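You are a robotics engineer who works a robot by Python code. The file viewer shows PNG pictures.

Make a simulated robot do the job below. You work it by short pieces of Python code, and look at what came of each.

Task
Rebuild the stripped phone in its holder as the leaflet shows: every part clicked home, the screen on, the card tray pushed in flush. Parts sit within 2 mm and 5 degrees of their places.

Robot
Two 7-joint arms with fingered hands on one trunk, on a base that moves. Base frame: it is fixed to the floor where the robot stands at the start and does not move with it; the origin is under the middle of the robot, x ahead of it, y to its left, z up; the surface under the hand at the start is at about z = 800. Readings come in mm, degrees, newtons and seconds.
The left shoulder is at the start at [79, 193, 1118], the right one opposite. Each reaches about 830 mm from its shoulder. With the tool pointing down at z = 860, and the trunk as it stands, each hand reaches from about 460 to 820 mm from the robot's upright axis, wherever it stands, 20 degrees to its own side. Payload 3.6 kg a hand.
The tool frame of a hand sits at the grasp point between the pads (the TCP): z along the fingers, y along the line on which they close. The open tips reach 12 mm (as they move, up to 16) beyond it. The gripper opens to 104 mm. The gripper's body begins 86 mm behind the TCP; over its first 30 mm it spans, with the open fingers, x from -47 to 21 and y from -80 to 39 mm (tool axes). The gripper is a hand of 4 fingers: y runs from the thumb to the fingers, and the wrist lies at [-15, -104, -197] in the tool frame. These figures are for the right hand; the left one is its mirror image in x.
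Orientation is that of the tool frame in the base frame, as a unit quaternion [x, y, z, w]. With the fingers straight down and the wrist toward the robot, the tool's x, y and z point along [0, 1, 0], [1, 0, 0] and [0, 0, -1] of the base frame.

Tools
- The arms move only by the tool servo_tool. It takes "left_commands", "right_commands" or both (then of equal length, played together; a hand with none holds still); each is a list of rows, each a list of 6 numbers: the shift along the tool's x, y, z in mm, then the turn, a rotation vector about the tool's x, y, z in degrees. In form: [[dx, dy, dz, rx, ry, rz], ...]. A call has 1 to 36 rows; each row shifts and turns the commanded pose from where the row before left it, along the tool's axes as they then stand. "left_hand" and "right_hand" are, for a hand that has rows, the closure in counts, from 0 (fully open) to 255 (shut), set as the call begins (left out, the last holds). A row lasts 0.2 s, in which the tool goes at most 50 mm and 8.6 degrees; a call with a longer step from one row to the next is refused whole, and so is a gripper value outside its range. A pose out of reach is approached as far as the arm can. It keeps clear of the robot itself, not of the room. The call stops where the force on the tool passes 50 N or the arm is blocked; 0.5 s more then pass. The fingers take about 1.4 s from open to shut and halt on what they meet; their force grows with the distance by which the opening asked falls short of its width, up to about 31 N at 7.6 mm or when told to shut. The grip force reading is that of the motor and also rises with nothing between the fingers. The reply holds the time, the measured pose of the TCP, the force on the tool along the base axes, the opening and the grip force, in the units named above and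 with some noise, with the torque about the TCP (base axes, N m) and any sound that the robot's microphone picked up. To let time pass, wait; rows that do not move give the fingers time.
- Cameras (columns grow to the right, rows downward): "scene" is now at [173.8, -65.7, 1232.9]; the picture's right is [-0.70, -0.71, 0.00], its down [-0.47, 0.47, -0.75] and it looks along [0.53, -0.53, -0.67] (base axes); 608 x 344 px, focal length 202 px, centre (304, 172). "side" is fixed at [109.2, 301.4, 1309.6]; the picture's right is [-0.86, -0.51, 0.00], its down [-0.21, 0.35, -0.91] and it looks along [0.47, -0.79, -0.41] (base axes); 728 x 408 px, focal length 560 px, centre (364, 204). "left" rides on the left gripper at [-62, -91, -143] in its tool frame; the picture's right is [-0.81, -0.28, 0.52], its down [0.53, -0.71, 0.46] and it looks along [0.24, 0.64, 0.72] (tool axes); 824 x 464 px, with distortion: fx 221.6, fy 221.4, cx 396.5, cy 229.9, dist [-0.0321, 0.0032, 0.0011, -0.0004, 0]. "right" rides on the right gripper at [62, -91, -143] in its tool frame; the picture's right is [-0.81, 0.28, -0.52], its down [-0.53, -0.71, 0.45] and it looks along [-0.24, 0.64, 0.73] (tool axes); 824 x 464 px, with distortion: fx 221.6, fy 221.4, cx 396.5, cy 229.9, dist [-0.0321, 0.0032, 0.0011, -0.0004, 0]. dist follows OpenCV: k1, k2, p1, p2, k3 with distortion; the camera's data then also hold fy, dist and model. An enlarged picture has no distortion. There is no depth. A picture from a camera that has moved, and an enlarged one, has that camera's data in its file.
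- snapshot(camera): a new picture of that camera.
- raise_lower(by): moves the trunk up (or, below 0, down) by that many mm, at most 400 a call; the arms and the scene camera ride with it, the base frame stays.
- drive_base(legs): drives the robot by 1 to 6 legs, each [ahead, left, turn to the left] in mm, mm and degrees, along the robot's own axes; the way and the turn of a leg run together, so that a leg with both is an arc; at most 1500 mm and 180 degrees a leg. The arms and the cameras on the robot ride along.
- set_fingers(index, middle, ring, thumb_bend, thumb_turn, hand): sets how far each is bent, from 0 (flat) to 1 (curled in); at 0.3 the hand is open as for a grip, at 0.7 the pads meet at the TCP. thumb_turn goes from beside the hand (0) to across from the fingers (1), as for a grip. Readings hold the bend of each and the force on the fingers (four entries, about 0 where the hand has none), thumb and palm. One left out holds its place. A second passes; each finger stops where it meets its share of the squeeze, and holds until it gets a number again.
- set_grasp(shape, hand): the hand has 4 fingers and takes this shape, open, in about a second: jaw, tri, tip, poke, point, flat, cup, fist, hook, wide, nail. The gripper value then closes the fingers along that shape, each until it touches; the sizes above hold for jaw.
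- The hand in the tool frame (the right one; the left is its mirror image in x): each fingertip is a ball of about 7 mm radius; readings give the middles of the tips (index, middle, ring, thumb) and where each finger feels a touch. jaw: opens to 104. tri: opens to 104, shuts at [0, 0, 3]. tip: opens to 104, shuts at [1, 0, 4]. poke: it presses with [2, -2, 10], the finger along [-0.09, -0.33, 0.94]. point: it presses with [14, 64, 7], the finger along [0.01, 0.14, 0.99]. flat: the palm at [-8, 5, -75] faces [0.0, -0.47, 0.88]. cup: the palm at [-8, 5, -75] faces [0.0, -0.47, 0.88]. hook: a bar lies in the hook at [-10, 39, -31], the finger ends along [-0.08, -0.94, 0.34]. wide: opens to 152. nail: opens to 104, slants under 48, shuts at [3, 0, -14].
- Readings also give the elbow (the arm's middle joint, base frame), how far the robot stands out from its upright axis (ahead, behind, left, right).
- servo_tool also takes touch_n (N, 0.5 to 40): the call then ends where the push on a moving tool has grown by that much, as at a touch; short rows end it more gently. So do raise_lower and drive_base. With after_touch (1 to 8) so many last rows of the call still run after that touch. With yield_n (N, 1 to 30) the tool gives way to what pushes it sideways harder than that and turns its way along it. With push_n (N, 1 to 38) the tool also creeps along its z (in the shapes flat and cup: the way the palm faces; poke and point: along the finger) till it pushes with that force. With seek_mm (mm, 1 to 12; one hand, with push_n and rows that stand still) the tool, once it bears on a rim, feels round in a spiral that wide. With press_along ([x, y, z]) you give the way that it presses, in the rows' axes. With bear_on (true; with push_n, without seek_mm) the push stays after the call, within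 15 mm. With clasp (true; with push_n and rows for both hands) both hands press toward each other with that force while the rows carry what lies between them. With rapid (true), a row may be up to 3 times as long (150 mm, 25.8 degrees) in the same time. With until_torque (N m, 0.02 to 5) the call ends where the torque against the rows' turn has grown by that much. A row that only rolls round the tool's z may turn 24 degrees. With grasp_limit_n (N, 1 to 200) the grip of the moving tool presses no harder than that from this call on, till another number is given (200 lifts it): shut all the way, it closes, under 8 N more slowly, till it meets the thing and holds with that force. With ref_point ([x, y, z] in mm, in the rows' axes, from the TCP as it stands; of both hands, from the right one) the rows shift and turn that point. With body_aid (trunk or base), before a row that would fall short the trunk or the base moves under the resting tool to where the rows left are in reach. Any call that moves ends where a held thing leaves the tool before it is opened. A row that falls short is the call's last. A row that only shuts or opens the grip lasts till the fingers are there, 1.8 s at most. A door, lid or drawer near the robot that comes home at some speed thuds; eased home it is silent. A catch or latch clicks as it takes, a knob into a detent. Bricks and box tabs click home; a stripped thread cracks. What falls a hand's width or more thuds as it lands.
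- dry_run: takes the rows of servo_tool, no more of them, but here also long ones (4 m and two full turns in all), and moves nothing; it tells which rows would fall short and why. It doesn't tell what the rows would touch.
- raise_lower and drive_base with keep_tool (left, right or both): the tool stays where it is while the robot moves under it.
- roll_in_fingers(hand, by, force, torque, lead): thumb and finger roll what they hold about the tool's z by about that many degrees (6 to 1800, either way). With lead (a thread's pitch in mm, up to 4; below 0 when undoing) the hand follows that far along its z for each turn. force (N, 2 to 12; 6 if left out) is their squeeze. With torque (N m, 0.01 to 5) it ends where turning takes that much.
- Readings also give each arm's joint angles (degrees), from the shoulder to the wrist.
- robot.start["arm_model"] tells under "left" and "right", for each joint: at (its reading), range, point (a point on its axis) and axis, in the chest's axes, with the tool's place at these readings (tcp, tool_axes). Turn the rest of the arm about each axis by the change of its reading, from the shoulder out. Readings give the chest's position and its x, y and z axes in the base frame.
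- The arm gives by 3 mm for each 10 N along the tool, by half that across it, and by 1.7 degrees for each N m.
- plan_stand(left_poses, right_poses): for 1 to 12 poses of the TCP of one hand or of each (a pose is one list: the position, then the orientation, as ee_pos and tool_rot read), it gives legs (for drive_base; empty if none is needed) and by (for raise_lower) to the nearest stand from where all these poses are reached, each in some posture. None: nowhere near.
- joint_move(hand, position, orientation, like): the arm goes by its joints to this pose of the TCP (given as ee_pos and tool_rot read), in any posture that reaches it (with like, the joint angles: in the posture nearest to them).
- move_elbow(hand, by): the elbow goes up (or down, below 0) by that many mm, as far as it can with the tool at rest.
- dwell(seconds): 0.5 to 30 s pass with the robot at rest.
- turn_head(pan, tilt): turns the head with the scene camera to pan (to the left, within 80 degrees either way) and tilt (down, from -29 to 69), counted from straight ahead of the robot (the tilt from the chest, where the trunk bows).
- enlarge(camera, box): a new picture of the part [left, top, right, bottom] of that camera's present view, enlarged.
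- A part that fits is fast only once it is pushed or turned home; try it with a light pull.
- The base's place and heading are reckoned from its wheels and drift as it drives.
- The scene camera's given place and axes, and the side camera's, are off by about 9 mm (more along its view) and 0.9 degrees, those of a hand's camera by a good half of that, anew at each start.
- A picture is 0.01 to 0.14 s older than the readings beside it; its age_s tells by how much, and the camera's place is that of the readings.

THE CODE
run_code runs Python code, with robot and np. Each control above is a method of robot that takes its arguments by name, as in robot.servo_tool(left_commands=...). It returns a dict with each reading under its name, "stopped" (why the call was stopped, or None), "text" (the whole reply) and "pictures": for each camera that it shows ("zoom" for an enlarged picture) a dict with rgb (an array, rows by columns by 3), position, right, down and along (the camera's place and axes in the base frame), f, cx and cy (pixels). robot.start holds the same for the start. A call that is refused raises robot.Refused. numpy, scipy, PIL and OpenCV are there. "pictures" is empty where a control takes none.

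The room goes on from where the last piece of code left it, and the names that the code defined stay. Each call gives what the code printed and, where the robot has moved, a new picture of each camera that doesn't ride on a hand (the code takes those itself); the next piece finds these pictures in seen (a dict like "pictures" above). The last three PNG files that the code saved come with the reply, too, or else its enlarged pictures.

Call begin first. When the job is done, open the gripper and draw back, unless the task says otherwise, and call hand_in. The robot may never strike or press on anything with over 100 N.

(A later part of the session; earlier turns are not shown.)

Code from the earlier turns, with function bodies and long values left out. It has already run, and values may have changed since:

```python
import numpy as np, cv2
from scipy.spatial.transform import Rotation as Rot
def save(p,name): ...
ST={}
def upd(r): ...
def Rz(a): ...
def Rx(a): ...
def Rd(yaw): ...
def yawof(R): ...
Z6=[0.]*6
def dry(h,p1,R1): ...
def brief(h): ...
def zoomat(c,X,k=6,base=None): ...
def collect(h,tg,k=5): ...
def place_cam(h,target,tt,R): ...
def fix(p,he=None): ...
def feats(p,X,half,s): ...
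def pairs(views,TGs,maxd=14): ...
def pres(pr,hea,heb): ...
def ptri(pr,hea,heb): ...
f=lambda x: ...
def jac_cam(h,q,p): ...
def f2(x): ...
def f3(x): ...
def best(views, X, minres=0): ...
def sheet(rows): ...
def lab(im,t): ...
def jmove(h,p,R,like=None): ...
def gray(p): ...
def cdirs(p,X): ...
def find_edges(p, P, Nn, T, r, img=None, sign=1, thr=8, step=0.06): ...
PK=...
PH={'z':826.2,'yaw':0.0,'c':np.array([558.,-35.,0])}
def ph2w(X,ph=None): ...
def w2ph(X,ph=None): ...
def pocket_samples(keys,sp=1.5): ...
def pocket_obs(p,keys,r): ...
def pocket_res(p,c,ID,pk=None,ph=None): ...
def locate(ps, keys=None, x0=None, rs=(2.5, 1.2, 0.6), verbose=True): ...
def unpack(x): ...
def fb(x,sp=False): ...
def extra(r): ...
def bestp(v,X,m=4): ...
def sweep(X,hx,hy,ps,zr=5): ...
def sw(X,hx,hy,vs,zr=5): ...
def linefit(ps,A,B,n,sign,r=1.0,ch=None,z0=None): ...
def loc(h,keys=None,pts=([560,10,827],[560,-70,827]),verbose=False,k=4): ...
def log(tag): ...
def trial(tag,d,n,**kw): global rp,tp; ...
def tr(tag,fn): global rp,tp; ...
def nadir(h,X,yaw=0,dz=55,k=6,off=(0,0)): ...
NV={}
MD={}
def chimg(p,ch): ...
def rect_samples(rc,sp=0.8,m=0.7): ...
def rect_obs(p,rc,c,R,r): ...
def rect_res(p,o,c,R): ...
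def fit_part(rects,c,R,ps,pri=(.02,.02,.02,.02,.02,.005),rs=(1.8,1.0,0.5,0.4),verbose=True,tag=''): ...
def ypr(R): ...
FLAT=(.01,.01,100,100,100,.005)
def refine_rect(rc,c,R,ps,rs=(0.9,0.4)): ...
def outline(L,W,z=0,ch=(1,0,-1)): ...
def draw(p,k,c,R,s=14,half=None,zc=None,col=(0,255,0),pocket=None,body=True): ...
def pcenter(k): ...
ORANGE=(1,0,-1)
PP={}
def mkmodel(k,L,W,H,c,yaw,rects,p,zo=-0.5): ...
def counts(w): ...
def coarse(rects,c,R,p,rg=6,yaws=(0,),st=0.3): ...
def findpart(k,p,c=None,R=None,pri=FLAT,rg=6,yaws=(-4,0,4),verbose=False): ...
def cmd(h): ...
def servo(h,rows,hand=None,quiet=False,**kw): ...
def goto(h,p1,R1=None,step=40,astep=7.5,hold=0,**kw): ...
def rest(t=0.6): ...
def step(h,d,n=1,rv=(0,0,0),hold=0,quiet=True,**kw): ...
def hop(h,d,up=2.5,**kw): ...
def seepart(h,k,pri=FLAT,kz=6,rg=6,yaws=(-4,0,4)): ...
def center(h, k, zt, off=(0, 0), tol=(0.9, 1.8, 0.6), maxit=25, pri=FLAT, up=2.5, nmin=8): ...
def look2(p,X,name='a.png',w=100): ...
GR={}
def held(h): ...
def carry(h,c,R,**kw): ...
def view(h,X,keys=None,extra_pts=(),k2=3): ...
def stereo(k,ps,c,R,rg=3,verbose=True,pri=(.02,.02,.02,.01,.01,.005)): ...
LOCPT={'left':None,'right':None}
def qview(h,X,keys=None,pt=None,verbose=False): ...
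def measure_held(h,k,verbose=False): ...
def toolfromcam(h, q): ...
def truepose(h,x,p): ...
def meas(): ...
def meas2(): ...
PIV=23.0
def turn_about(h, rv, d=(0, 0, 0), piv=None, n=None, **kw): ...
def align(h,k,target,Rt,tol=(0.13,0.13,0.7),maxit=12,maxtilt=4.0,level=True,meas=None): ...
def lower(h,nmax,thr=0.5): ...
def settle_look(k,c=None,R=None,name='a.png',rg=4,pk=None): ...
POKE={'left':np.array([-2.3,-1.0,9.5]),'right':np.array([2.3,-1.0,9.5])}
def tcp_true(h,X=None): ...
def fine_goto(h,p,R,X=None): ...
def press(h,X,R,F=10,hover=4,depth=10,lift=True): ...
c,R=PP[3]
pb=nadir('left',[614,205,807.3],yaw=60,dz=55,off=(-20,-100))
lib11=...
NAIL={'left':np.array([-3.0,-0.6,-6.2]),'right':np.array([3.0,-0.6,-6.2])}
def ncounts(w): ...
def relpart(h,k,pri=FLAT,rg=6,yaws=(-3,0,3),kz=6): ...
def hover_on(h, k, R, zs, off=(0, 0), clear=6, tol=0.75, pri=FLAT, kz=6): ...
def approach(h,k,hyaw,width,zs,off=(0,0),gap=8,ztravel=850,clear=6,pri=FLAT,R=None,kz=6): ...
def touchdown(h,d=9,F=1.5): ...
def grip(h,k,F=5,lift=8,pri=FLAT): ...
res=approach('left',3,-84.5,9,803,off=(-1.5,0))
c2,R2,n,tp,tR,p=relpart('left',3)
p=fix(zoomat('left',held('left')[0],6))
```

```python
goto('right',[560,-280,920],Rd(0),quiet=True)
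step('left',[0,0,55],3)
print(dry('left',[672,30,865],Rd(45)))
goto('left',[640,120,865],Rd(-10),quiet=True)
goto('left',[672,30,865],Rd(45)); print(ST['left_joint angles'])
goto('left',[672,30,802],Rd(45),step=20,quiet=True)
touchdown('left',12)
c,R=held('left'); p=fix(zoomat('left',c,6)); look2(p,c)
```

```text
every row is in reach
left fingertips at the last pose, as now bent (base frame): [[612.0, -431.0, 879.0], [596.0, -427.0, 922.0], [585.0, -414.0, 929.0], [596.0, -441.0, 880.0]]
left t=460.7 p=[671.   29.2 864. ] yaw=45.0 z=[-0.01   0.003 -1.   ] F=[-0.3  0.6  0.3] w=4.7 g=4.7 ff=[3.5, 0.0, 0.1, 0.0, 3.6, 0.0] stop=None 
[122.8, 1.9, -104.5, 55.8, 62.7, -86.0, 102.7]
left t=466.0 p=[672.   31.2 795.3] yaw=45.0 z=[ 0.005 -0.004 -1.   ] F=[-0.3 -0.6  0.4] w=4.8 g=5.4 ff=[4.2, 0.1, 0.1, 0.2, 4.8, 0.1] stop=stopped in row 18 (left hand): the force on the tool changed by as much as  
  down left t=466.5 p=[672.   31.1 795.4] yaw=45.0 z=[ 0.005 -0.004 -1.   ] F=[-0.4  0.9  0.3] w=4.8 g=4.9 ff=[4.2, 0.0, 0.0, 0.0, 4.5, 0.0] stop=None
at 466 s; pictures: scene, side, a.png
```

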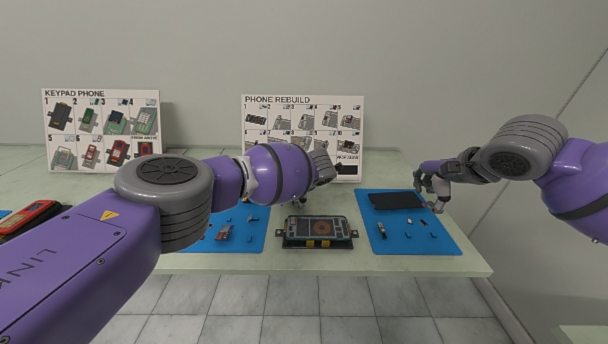

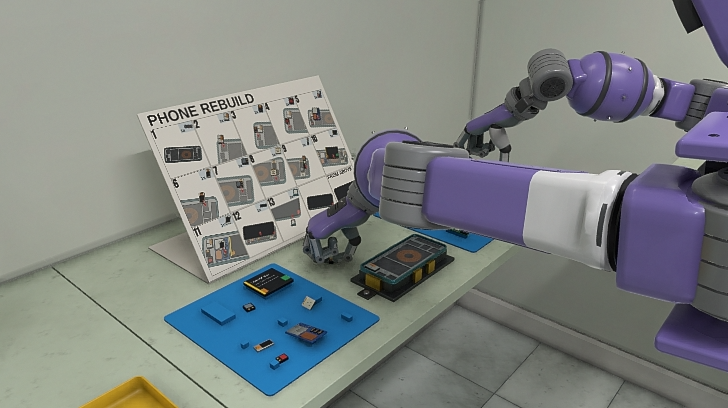

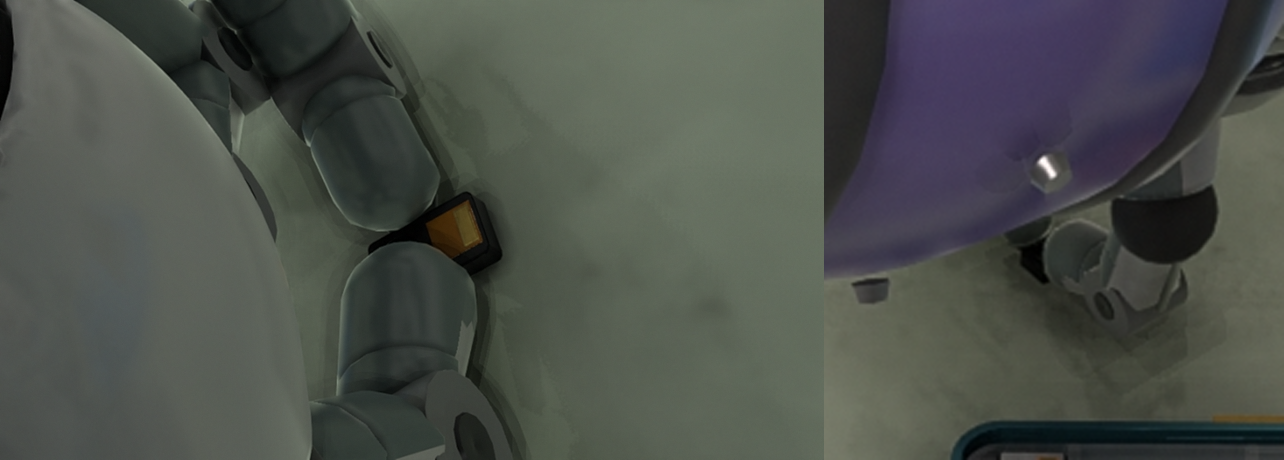

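```python
servo('left',[Z6]*4,hand=ncounts(13),quiet=True)
c,R=held('left'); PP[3]=(np.array([c[0],c[1],805.2]),Rz(ypr(R)[0]))
step('left',[0,0,15],3)
c2,R2,n,tp,tR,p=relpart('left',3,yaws=(-8,-4,0,4,8)); print(n,c2,ypr(R2)); PP[3]=(c2,R2)
res=approach('left',3,ypr(R2)[0],16,801,ztravel=830)
look2(res[2],res[0]); print(ST['left_joint angles'])
```

```text
30 [674.407  25.371 805.2  ] [-46.403   0.      0.   ]
 0:n30 e[-1.2 -0.3 -6.9] dyaw 0.1; 1:n30 e[ 0.5 -0.2 -1.3] dyaw 0.1; ok
[112.3, 19.2, -95.3, 57.7, 93.2, -42.0, -10.6]
at 476 s; pictures: scene, side, a.png
```

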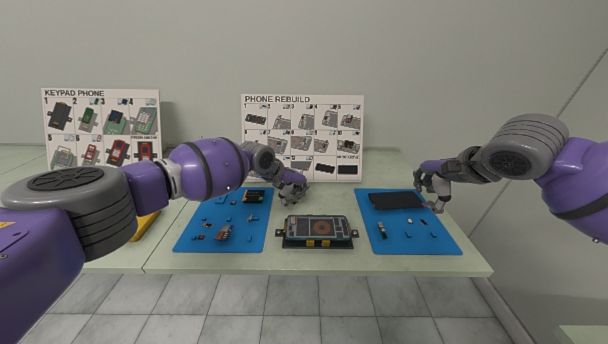

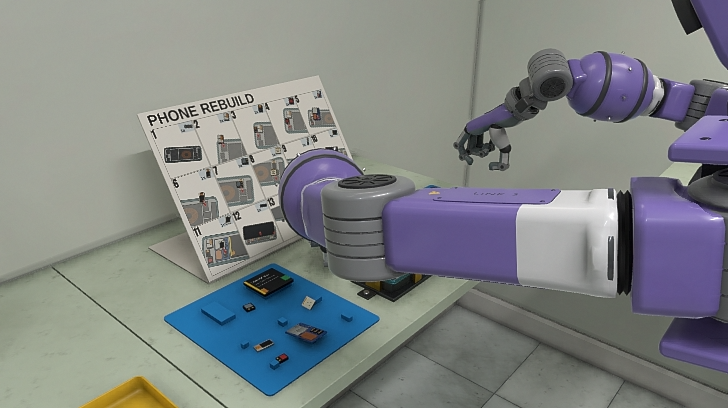

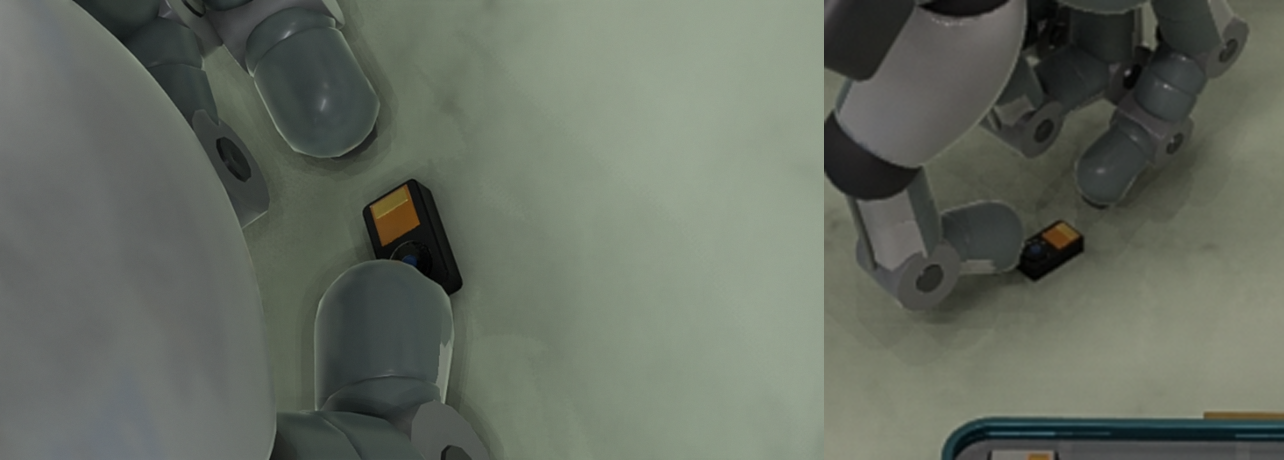

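```python
touchdown('left'); step('left',[0,0,1],1)
p=grip('left',3)
```

```text
down left t=480.0 p=[678.2  25.  794. ] yaw=-46.5 z=[-0.005  0.006 -1.   ] F=[0.1 0.  0.5] w=19.6 g=0.1 ff=[0.1, 0.0, 0.0, 0.0, 0.0, 0.0] stop=None
  before 30 [ -2.52  -1.26 -11.69]
  shut left t=483.2 p=[677.2  25.7 795.5] yaw=-46.5 z=[-0.005  0.006 -1.   ] F=[ 0.1 -0.2  1.9] w=11.0 g=4.9 ff=[4.8, 0.0, 0.0, 0.0, 5.0, 0.0] stop=None
  lifted left t=485.1 p=[677.3  28.4 800.5] yaw=-46.5 z=[-0.005  0.006 -1.   ] F=[0.3 0.6 0.4] w=10.9 g=5.2 ff=[3.9, 0.0, 0.1, 0.1, 4.1, 0.0] stop=None
  in hand 24 [ -2.94  -1.81 -11.68] [-1.9 -0.   0. ]
at 485 s; pictures: scene, side, a.png
```

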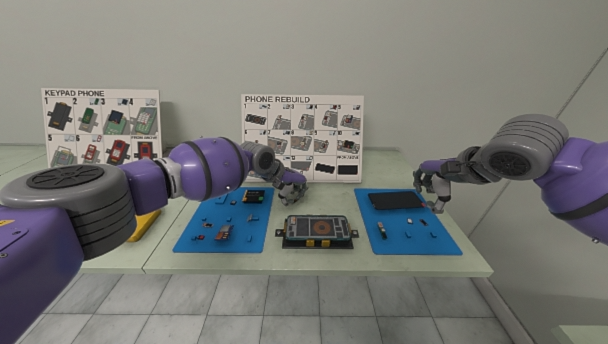

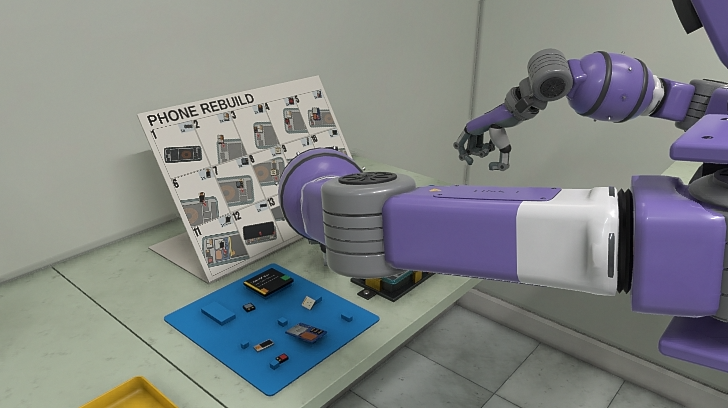

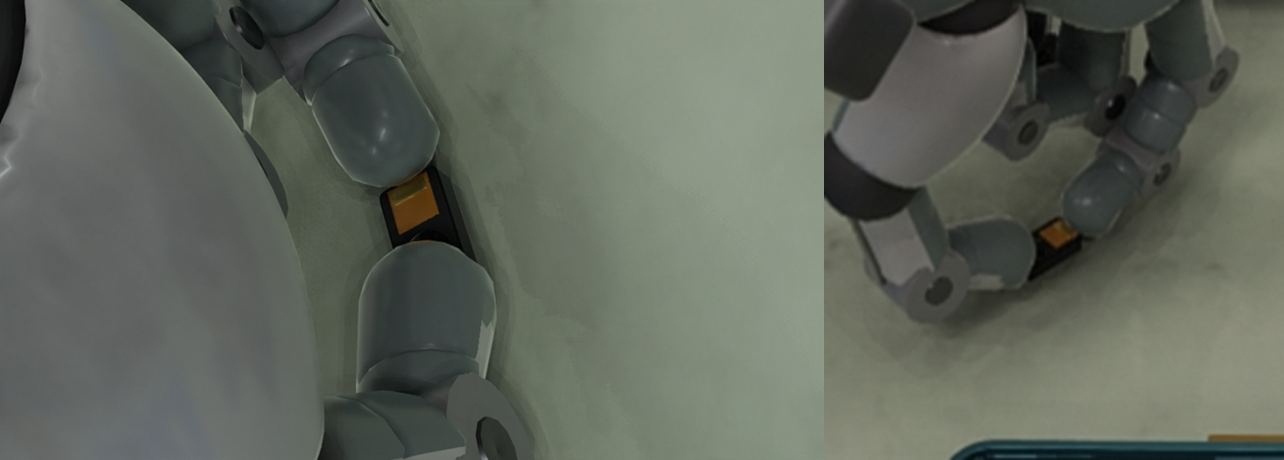

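```python
def over(h,k,z=843,pk=None):
    tc=pcenter(pk or k); p=cmd(h); 
    goto(h,[p[0],p[1],850],quiet=True,step=20)
    carry(h,[tc[0],tc[1],862],Rz(PH['yaw']),step=25,quiet=True)
    carry(h,[tc[0],tc[1],z],Rz(PH['yaw']),step=10,quiet=True); return tc
tc=over('left',3)
print(dry('right',[655,-75,865],Rd(60)))
goto('right',[640,-130,900],Rd(45),quiet=True); goto('right',[655,-75,865],Rd(60),quiet=True)
LOCPT['left']=[560,-15,827]; LOCPT['right']=[555,-10,827]
c,R,n,ps=measure_held('left',3,True); print(GR['left'][0],tc)
save(np.hstack([draw(p,3,c,R,s=16,pocket=3) for p in ps]+[cv2.resize(ps[1]['rgb'][:,182:642],(448,448))]),'a.png')
```

```text
every row is in reach
right fingertips at the last pose, as now bent (base frame): [[581.0, -510.0, 880.0], [570.0, -540.0, 913.0], [580.0, -552.0, 921.0], [548.0, -549.0, 882.0]]
ray miss [0.04, 0.04]
part3 fit c [556.29  33.37 839.48] ypr [ 5.27 -2.13  5.96] n [24, 26] inl 47 med 0.024
[-3.132 -0.765 -9.812] [554.42   32.698 826.963]
at 492 s; pictures: scene, side, a.png
```

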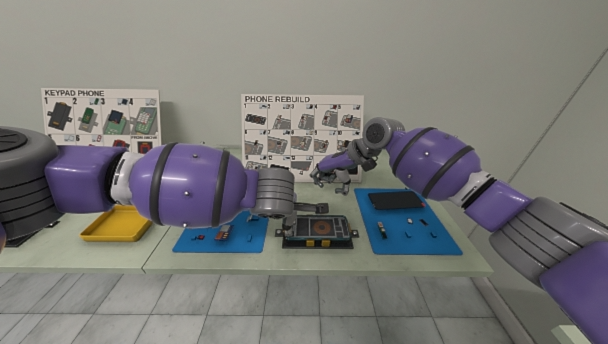

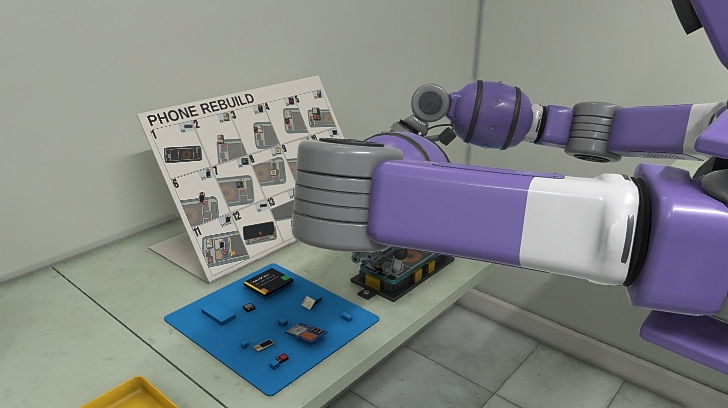

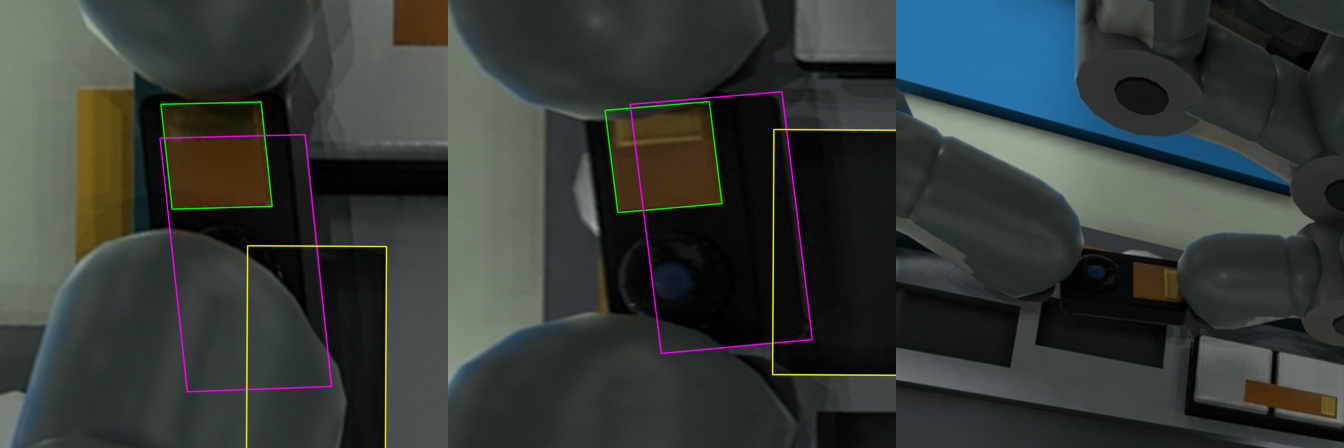

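```python
Rp=Rz(PH['yaw'])
res=align('left',3,[tc[0],tc[1],836.5],Rp,maxit=3,tol=(0.6,0.6,0.8))
step('left',[0,0,-3],3)
res=align('left',3,[tc[0],tc[1],833.3],Rp,maxit=7,tol=(0.13,0.13,0.7))
c,R,ps=res
def release(h,k,res,tc,w,lim=0.25):
    c,R,ps=res; e=(c-R[:,2]*MD[k]['H']/2-tc)[:2]
    if np.abs(e).max()>lim or abs(ypr(R)[0]-PH['yaw'])>0.8: print('NOT released',e); return None
    servo(h,[Z6]*4,hand=ncounts(ST[h+'_width']+w),quiet=True); print(brief(h))
    return settle_look(k)
out=release('left',3,res,tc,7)
```

```text
0:n48 e[-1.97 -0.93 -0.95] r[-6.   2.3 -5.8] ff3.8,3.8 g[-3.17 -0.79 -9.84]
 1:n49 e[ 0.   -0.99 -0.89] r[-3.1  0.7  4. ] ff4.6,4.6 g[-2.64 -0.83 -9.68]
 2:n48 e[0.26 0.1  0.33] r[-0.1 -2.7 -0.7] ff4.6,4.6 g[-2.65 -0.84 -9.69]
not aligned
 0:n49 e[ 0.99  0.42 -0.2 ] r[-0.7 -0.4  0.3] ff4.6,4.5 g[-2.62 -0.82 -9.62]
 1:n48 e[-1.02  0.13 -0.17] r[-2.4 -1.3 -0.1] ff4.7,4.6 g[-2.66 -0.84 -9.67]
 2:n48 e[-0.05 -0.05 -0.17] r[-3.1 -0.9  0.2] ff4.6,4.6 g[-2.64 -0.82 -9.66]
ok
left t=500.1 p=[554.6  33.6 825.2] yaw=-1.1 z=[-0.06  -0.08  -0.995] F=[0.2 0.  0.5] w=17.8 g=0.0 ff=[0.0, 0.1, 0.0, 0.1, 0.0, 0.1] stop=None
ray miss [0.09, 0.09]
part3 fit c [554.54  32.77 829.38] ypr [-0.54 -1.15  1.51] n [30, 30] inl 58 med 0.029
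bottom centre - pocket [ 0.21  0.18 -1.78] ypr [-0.2 -1.2  1.5]
at 501 s; pictures: scene, side, a.png
```

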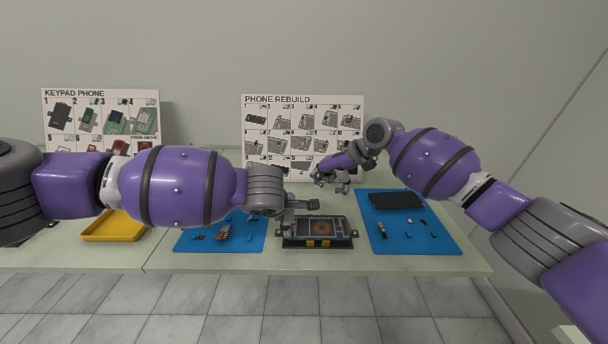

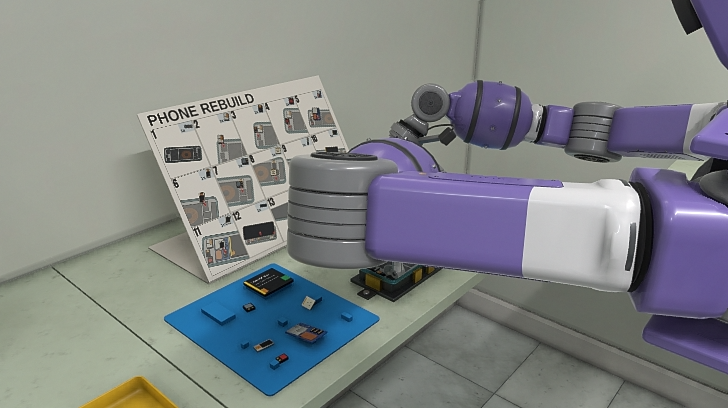

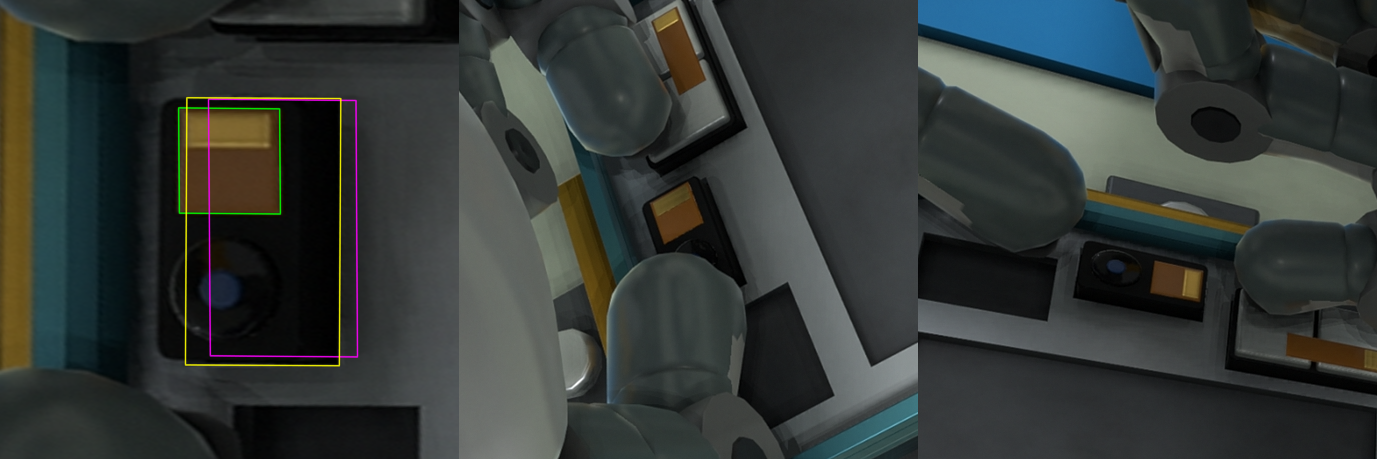

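```python
POKE['left']=np.array([-2.2,-0.8,9.3]); POKE['right']=np.array([2.2,-0.8,9.3])
def seat(h,k,c,yaw,F=8,off=(0,0)):
    step(h,[0,0,22],2)
    goto(h,[c[0],c[1],868],Rd(yaw),quiet=True)
    upd(robot.set_grasp(shape='poke',hand=h)); rest(1.5)
    press(h,np.array(c)+[off[0],off[1],0],Rd(yaw),F=F,depth=12)
FREE=[k for k in PK if k not in(2,3)]
c2,R2,ps=out
seat('left',3,c2,0)
step('left',[0,20,10],2)
c2,R2,ps=settle_look(3); PP[3]=(c2,R2)
```

```text
left t=511.6 p=[556.1  35.2 840.4] yaw=0.4 z=[ 0.006 -0.005 -1.   ] F=[-1.  -0.7  2.4] w=0.0 g=0.1 ff=[2.2, 0.0, 0.1, 0.1, 0.0, 0.1] stop=stopped in row 19 (left hand): the force on the tool changed by as much as  heard: snap | 
    left t=512.1 p=[555.6  35.1 840.3] yaw=0.4 z=[ 0.007 -0.004 -1.   ] F=[-0.4  0.2  3.3] w=0.0 g=0.0 ff=[3.4, 0.1, 0.0, 0.0, 0.0, 0.0] stop=None 
ray miss [0.0, 0.0]
part3 fit c [554.42  32.69 829.46] ypr [-0.75 -1.13  1.03] n [30, 30] inl 60 med 0.021
bottom centre - pocket [ 0.08  0.07 -1.71] ypr [-0.4 -1.1  1. ]
at 514 s; pictures: scene, side, a.png
```

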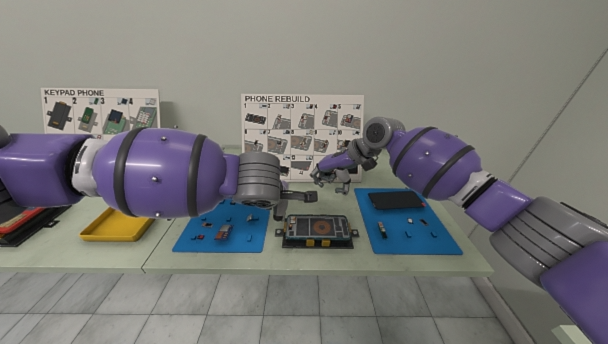

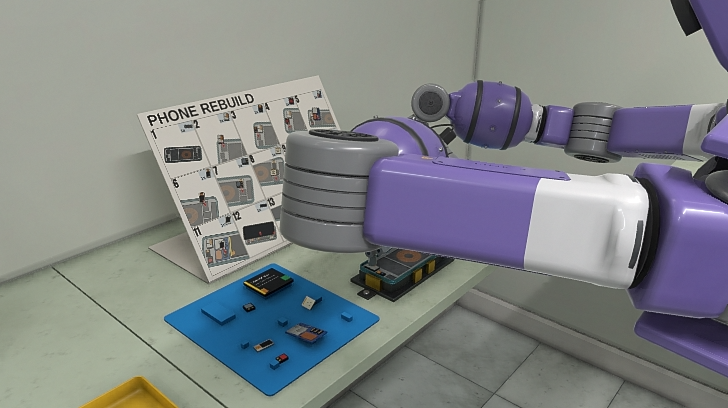

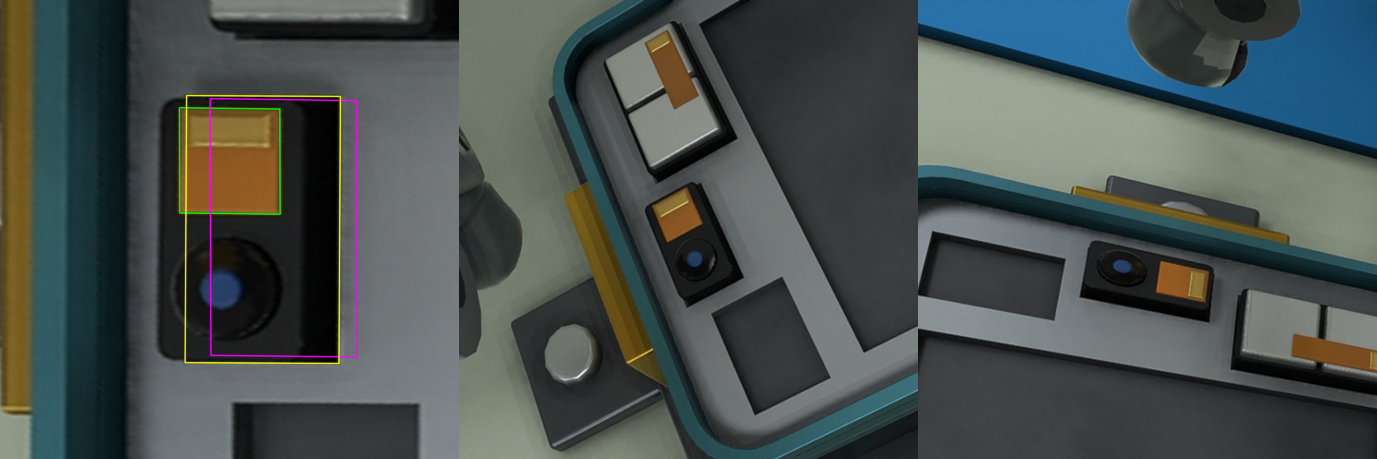

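```python
def Rn(yaw,roll=3): return Rd(yaw)@Rx(-roll)
step('left',[0,0,15],1)
goto('right',[600,-160,900],Rd(20),quiet=True)
upd(robot.set_grasp(shape='nail',hand='left'))
hy=ypr(PP[4][1])[0]-90
res=approach('left',4,hy,11,803,off=(1.2,0),R=Rn(hy),ztravel=860)
touchdown('left')
c2,R2,n,tp,tR,p=relpart('left',4); print(tR.T@(c2-tp)); look2(p,c2)
```

```text
0:n27 e[-0.5  0.8 -7.1] dyaw 89.8; 1:n29 e[ 0.5  0.1 -2.6] dyaw 89.4; 2:n38 e[-0.5 -0.4  1.6] dyaw 89.6; ok
left t=526.8 p=[541.8 266.8 797.4] yaw=-6.3 z=[ 0.055 -0.005 -0.998] F=[-0.6 -0.9 -0.1] w=13.7 g=0.0 ff=[0.0, 0.1, 0.0, 0.0, 0.4, 0.0] stop=stopped in row 14 (left hand): the force on the tool changed by as much as  
  down left t=527.3 p=[541.8 266.8 797.4] yaw=-6.3 z=[ 0.055 -0.005 -0.998] F=[-1.2  0.5  0.8] w=13.7 g=0.1 ff=[0.0, 0.0, 0.0, 0.1, 1.4, 0.1] stop=None
[ -4.783  -0.144 -10.256]
at 528 s; pictures: scene, side, a.png
```

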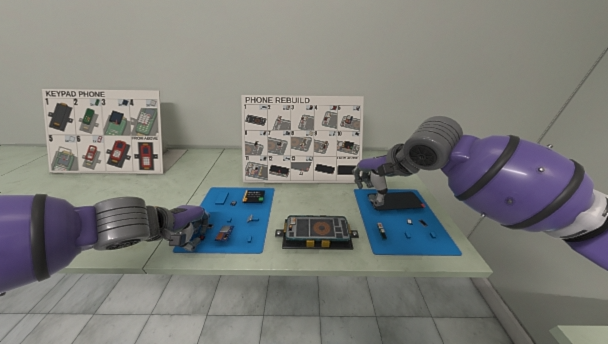

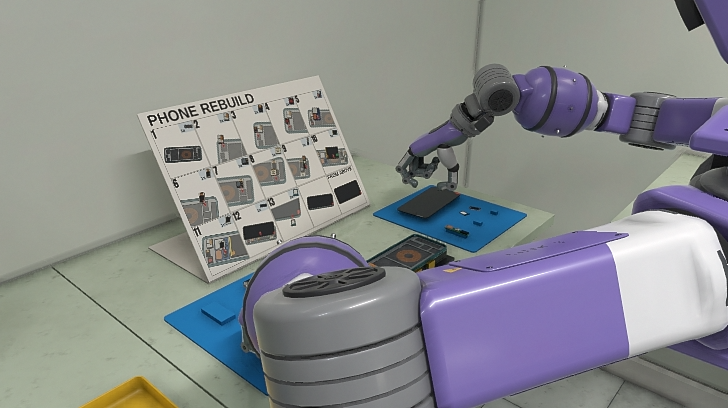

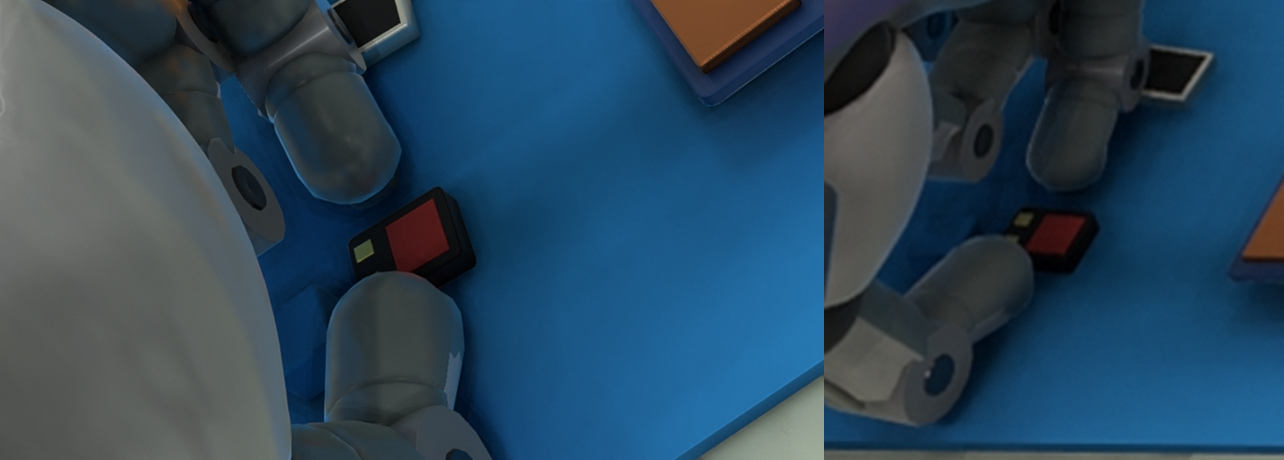

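```python
step('left',[0,0,1],1)
p=grip('left',4)
assert ST['left_finger forces'][0]>2
tc=over('left',4,z=845)
goto('right',[560,-130,900],Rd(0),quiet=True); goto('right',[510,-105,872],Rd(0),quiet=True)
LOCPT['left']=[545,-10,827]; LOCPT['right']=[555,-10,827]
c,R,n,ps=measure_held('left',4,True); print(GR['left'][0],tc)
save(np.hstack([draw(p,4,c,R,s=16,pocket=4) for p in ps]+[cv2.resize(ps[1]['rgb'][:,182:642],(432,432))]),'b.png')
```

```text
before 38 [-4.96 -0.63 -9.46]
  shut left t=531.4 p=[541.3 267.8 798.4] yaw=-6.3 z=[ 0.055 -0.005 -0.998] F=[ 0.   0.5 -0.7] w=6.5 g=5.4 ff=[3.6, 0.0, 0.1, 0.1, 3.7, 0.0] stop=None
  lifted left t=533.2 p=[542.  267.9 806.4] yaw=-6.3 z=[ 0.055 -0.005 -0.998] F=[-0.2  0.6  0.5] w=6.4 g=5.1 ff=[3.5, 0.0, 0.0, 0.0, 3.5, 0.0] stop=None
  in hand 17 [-5.66 -1.36 -9.5 ] [-0.5 -0.  -0. ]
ray miss [0.02, 0.02]
part4 fit c [536.54  29.55 844.4 ] ypr [-4.26 -5.43 -0.01] n [34, 46] inl 77 med 0.022
[-5.351 -1.83  -9.44 ] [535.927  28.806 826.963]
Traceback (most recent call last):
  File "code75", line 9, in <module>
    save(np.hstack([draw(p,4,c,R,s=16,pocket=4) for p in ps]+[cv2.resize(ps[1]['rgb'][:,182:642],(432,432))]),'b.png')
         ~~~~~~~~~^^^^^^^^^^^^^^^^^^^^^^^^^^^^^^^^^^^^^^^^^^^^^^^^^^^^^^^^^^^^^^^^^^^^^^^^^^^^^^^^^^^^^^^^^^^
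ValueError: all the input array dimensions except for the concatenation axis must match exactly, but along dimension 0, the array at index 0 has size 428 and the array at index 2 has size 432
at 540 s; pictures: scene, side, a.png
```

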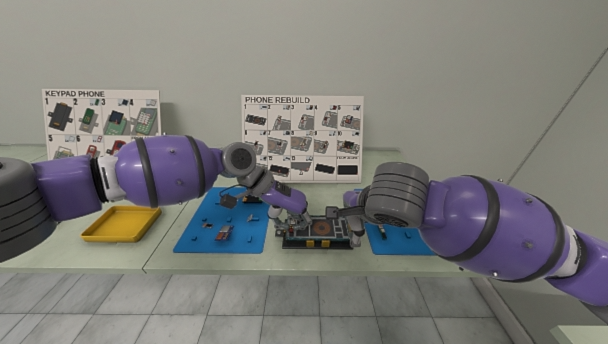

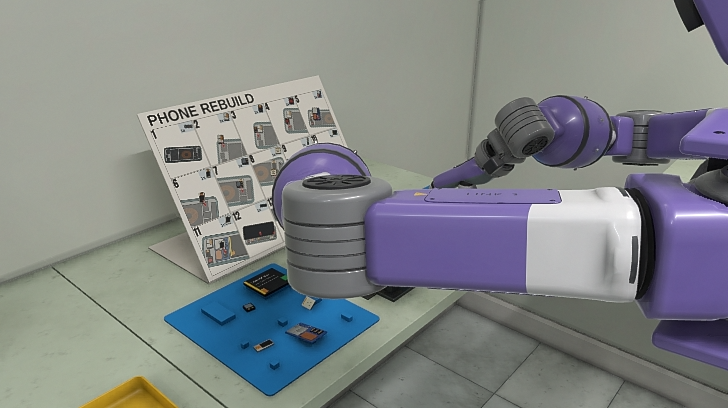

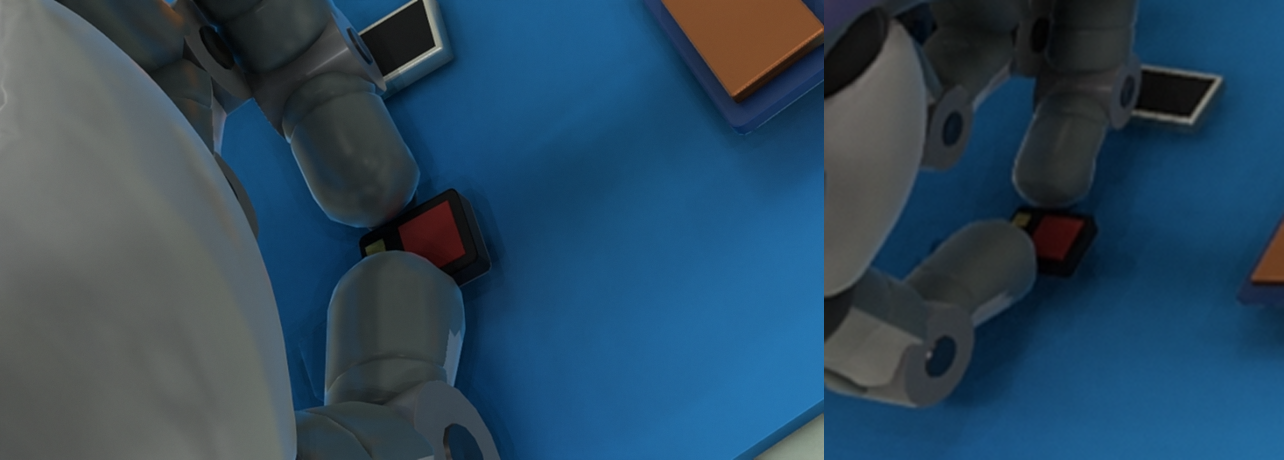

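```python
def hcat(ims,H=420): return np.hstack([cv2.resize(i,(int(i.shape[1]*H/i.shape[0]),H),interpolation=cv2.INTER_AREA) for i in ims])
def showheld(k,c,R,ps,name='a.png',pk=None): save(hcat([draw(p,k,c,R,s=min(16,300/(max(MD[k]['L'],MD[k]['W'])/2+6)),pocket=pk or k) for p in ps]+[ps[1]['rgb'][:,182:642]]),name)
res=align('left',4,[tc[0],tc[1],837.3],Rp,maxit=3,tol=(0.6,0.6,0.8))
step('left',[0,0,-4],4)
res=align('left',4,[tc[0],tc[1],833.3],Rp,maxit=7,tol=(0.13,0.13,0.7))
showheld(4,*res)
out=release('left',4,res,tc,7)
```

```text
0:n76 e[-0.81 -0.74 -4.99] r[0.3 5.5 4. ] ff3.9,3.8 g[-5.35 -1.84 -9.47]
 1:n83 e[-0.44  0.04 -0.2 ] r[-2.1  2.9  0.2] ff3.9,4.0 g[-5.36 -1.84 -9.43]
ok
 0:n83 e[-0.52 -0.06 -0.77] r[-2.2  2.9  0.2] ff3.9,3.9 g[-5.37 -1.92 -9.53]
 1:n81 e[ 0.57 -0.13  0.29] r[-2.1  1.1  0.2] ff3.9,3.9 g[-5.3  -1.74 -9.28]
 2:n80 e[ 0.06 -0.23  0.84] r[ 2.7 -0.1 -4.1] ff4.2,4.2 g[-5.5  -2.27 -8.81]
 3:n80 e[ 0.28 -0.55 -0.38] r[ 1.9 -0.6 -0. ] ff4.3,4.2 g[-5.55 -2.36 -8.93]
 4:n80 e[-0.89  0.21 -0.35] r[0.3 0.4 0.1] ff4.2,4.3 g[-5.54 -2.4  -8.94]
 5:n82 e[ 0.42 -0.39 -0.17] r[-0.7  0.8  0. ] ff4.2,4.2 g[-5.61 -2.45 -9.04]
 6:n82 e[ 0.    0.9  -0.32] r[-2.3  2.1  3.1] ff4.2,4.2 g[-5.51 -2.01 -9.04]
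not aligned
NOT released [-0.002 -0.899]
at 551 s; pictures: scene, side, a.png
```

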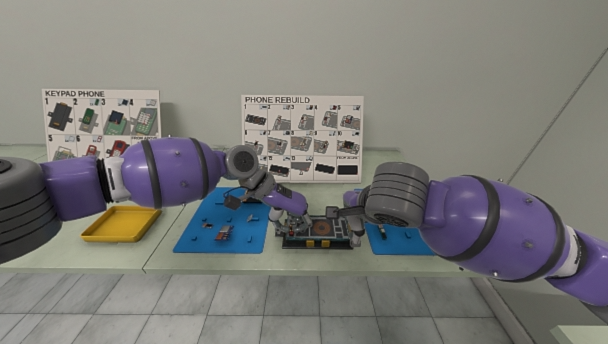

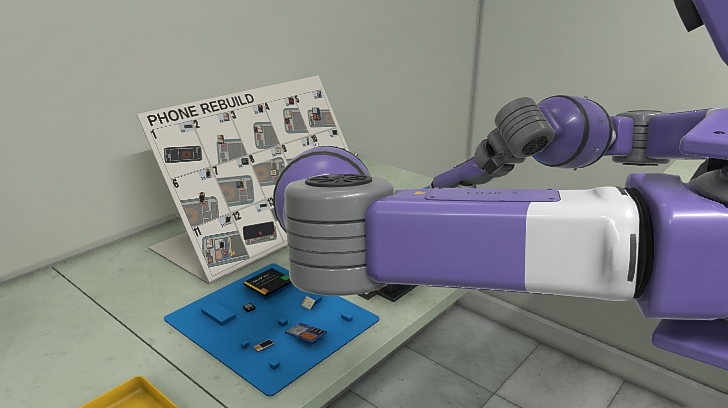

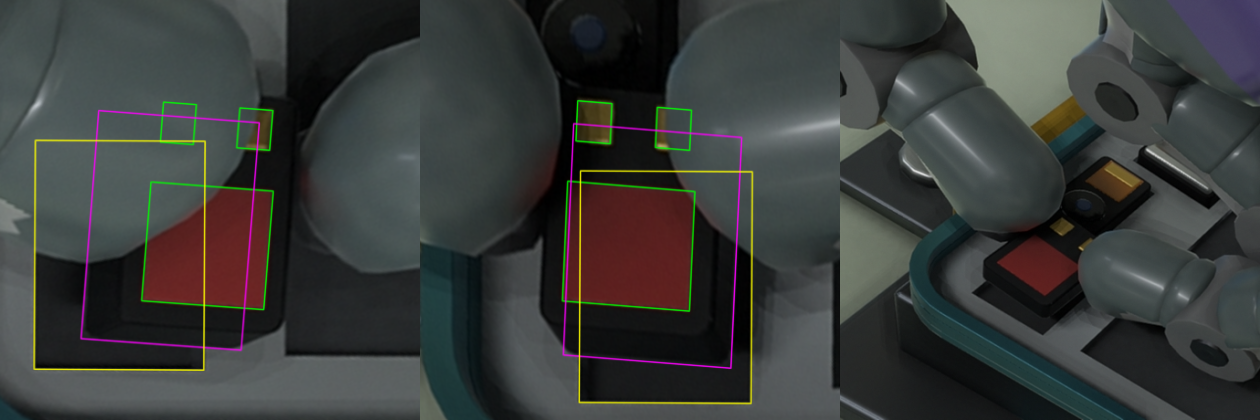

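```python
lib10b=r'''
TLOG={'left':[],'right':[]}
GRID=1.03
def align(h,k,target,Rt,tol=(0.15,0.15,0.7),maxit=12,maxtilt=4.0,meas=None,ytol=0.5,nmin=12):
    for it in range(maxit):
        c,R,n,ps=(meas or measure_held)(h,k); cb=c-R[:,2]*MD[k]['H']/2
        TLOG[h].append((ST['time'],)+ps[0]['true'])
        e=np.asarray(target)-cb; ff=ST[h+'_finger forces']; dr=np.degrees(Rot.from_matrix(Rt@R.T).as_rotvec())
        print(f' {it}:n{n} e{np.round(e,2)} r{np.round(dr,1)} ff{ff[0]},{ff[4]} gz{GR[h][0][2]:.1f}')
        if n<nmin: print('LOST'); return None
        rok=abs(dr[2])<ytol and np.abs(dr[:2]).max()<maxtilt+1
        if (np.abs(e)<tol).all() and rok: print('ok'); return c,R,ps
        if it==maxit-1: break
        d=np.round(e/GRID)*GRID
        if abs(e[2])<tol[2]: d[2]=0
        if rok and (np.abs(e-d)[:2]<tol[:2]).all(): step(h,d,1 if np.abs(d).max()<6 else 3); continue
        tp,tR=ps[0]['true']; arm=cb-(tp-tR[:,2]*PIV); rv=np.zeros(3)
        if abs(dr[2])>ytol*0.7: rv[2]=np.round(dr[2]*2)/2
        best=None
        for a in np.arange(-16,16.1,.5):
            for b in np.arange(-16,16.1,.5):
                left=dr[:2]-[a,b]
                if np.abs(left).max()>maxtilt or not(a or b or rv[2]): continue
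                s=Rot.from_rotvec(np.radians([a,b,rv[2]])).apply(arm)-arm
                d=np.round((e-s)/GRID)*GRID; res=e-s-d
                cost=(res[:2]**2).sum()/(tol[0]/2)**2+(left**2).sum()/3**2+(a*a+b*b)/9+0.7*((a!=0)+0+(b!=0))
                if best is None or cost<best[0]: best=(cost,a,b,d)
        rv[:2]=best[1:3]; d=best[3]
        if abs(e[2])<tol[2] and np.abs(rv).max()<3: d[2]=0
        turn_about(h,rv,d)
    print('not aligned'); return c,R,ps
'''
open('lib10b.py','w').write(lib10b); exec(lib10b)
res=align('left',4,[tc[0],tc[1],833.4],Rp,maxit=14)
showheld(4,*res)
out=release('left',4,res,tc,7)
```

```text
0:n81 e[ 0.96 -0.42 -0.15] r[-0.4  2.8  0.8] ff4.3,4.2 gz-9.2
 1:n81 e[-0.99 -0.12 -0.11] r[ 0.5  2.9 -0.3] ff4.3,4.3 gz-9.2
 2:n79 e[ 0.5  -0.1  -1.11] r[ 0.5  2.9 -0.3] ff4.3,4.3 gz-9.2
 3:n77 e[-0.28  0.98  0.3 ] r[ 1.   1.  -0.3] ff4.3,4.2 gz-9.1
 4:n75 e[0.25 0.3  0.23] r[ 1.4 -0.3 -2.8] ff3.9,4.1 gz-9.1
 5:n76 e[ 0.02 -0.26  0.27] r[1.4 0.4 0.1] ff4.0,4.0 gz-9.2
 6:n76 e[ 0.06 -0.84  0.02] r[2.  0.4 0.1] ff4.1,4.0 gz-9.2
 7:n74 e[-0.9   0.56  0.07] r[2.1 0.4 0.1] ff3.9,4.0 gz-9.2
 8:n76 e[ 0.45 -0.31  0.36] r[ 0.   1.2 -0.1] ff4.0,4.0 gz-9.0
 9:n76 e[-0.06 -0.02  0.3 ] r[ 0.9 -0.8 -0. ] ff4.1,4.0 gz-9.2
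ok
left t=562.5 p=[541.6  27.7 825.6] yaw=-88.7 z=[-0.108 -0.041 -0.993] F=[-0.5 -0.2  0.5] w=12.4 g=0.0 ff=[0.0, 0.1, 0.0, 0.0, 0.1, 0.1] stop=None
ray miss [0.1, 0.1]
part4 fit c [533.8  28.6 830.3] ypr [ 0.75  6.73 -0.19] n [44, 56] inl 95 med 0.033
bottom centre - pocket [-2.62 -0.23 -0.84] ypr [ 1.1  6.7 -0.2]
at 563 s; pictures: scene, side, a.png
```

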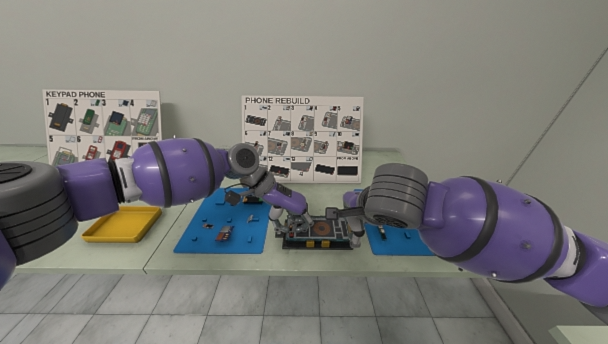

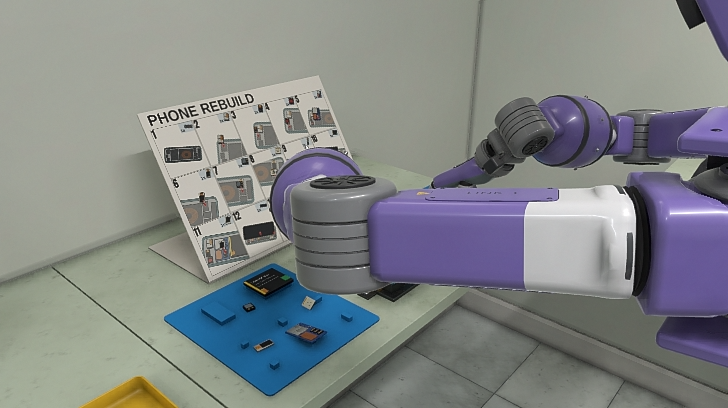

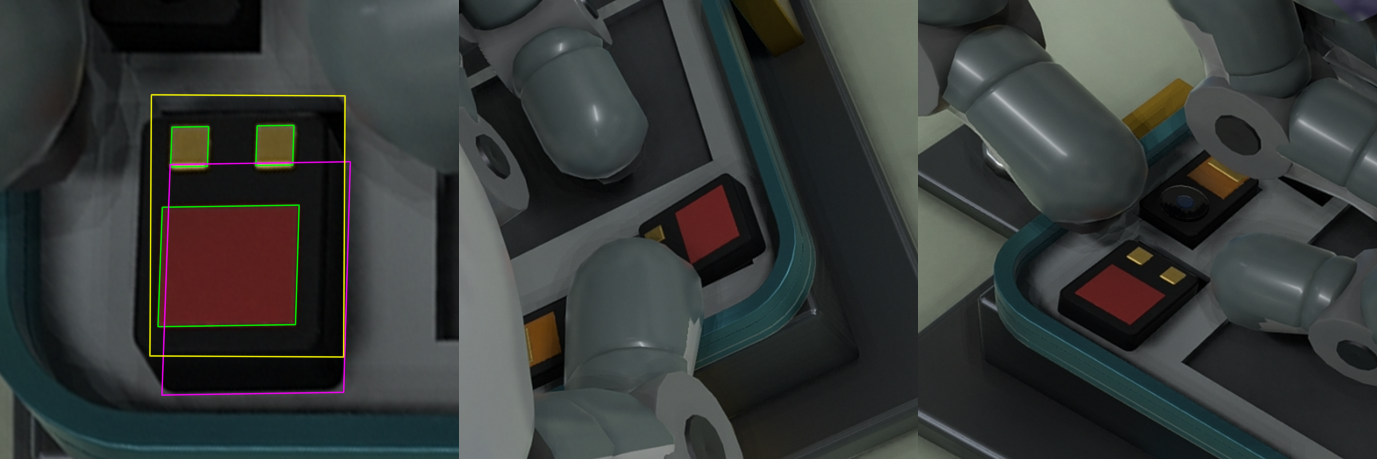

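```python
c2,R2,ps=out; PP[4]=(c2,R2)
def topoke(h,X,yaw):
    step(h,[0,0,22],2); goto(h,[X[0],X[1],868],Rd(yaw),quiet=True)
    upd(robot.set_grasp(shape='poke',hand=h)); rest(1.5)
def rest_on(h,X,R,F=1.5,hover=3):
    p=np.asarray(X,float)+[0,0,hover]-R@POKE[h]
    goto(h,p+[0,0,8],R,quiet=True); fine_goto(h,p,R,X)
    for i in range(9):
        step(h,[0,0,-1],1); rest(0.5); f=ST[h+'_finger forces'][0]; print(f,end=' ')
        if f>F*0.5: break
    print()
def watch(k,pk=None,rg=2.5):
    c,R=PP[k]; rest(0.5); ps=[qview('left',c),qview('right',c)]
    c2,R2,n=stereo(k,ps,c,R,rg=rg,verbose=False); cb=c2-R2[:,2]*MD[k]['H']
    print('  n',n,'off',np.round(cb-pcenter(pk or k),2),'ypr',np.round(ypr(R2)-[PH['yaw'],0,0],1),'ff',ST['left_finger forces'][0],ST['right_finger forces'][0])
    if n>=15: PP[k]=(c2,R2)
    return c2,R2,ps
topoke('left',c2,-90)
rest_on('left',c2+[0.5,0,0],Rd(-90))
o=watch(4)
for i in range(3):
    step('left',[1.03,0,0],1); o=watch(4)
showheld(4,*o)
```

```text
0.0 0.3 4.0 
  n 47 off [-2.48  0.   -0.92] ypr [2.  6.4 1.3] ff 4.3 0.0
  n 59 off [-2.31 -0.22 -0.86] ypr [-0.3  6.4 -0.6] ff 1.1 0.0
  n 55 off [-2.34  0.34 -0.44] ypr [ 0.3  7.1 -4.2] ff 1.9 0.0
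  n 62 off [-2.01 -0.26 -0.81] ypr [4.  6.2 0.4] ff 0.5 0.0
at 577 s; pictures: scene, side, a.png
```

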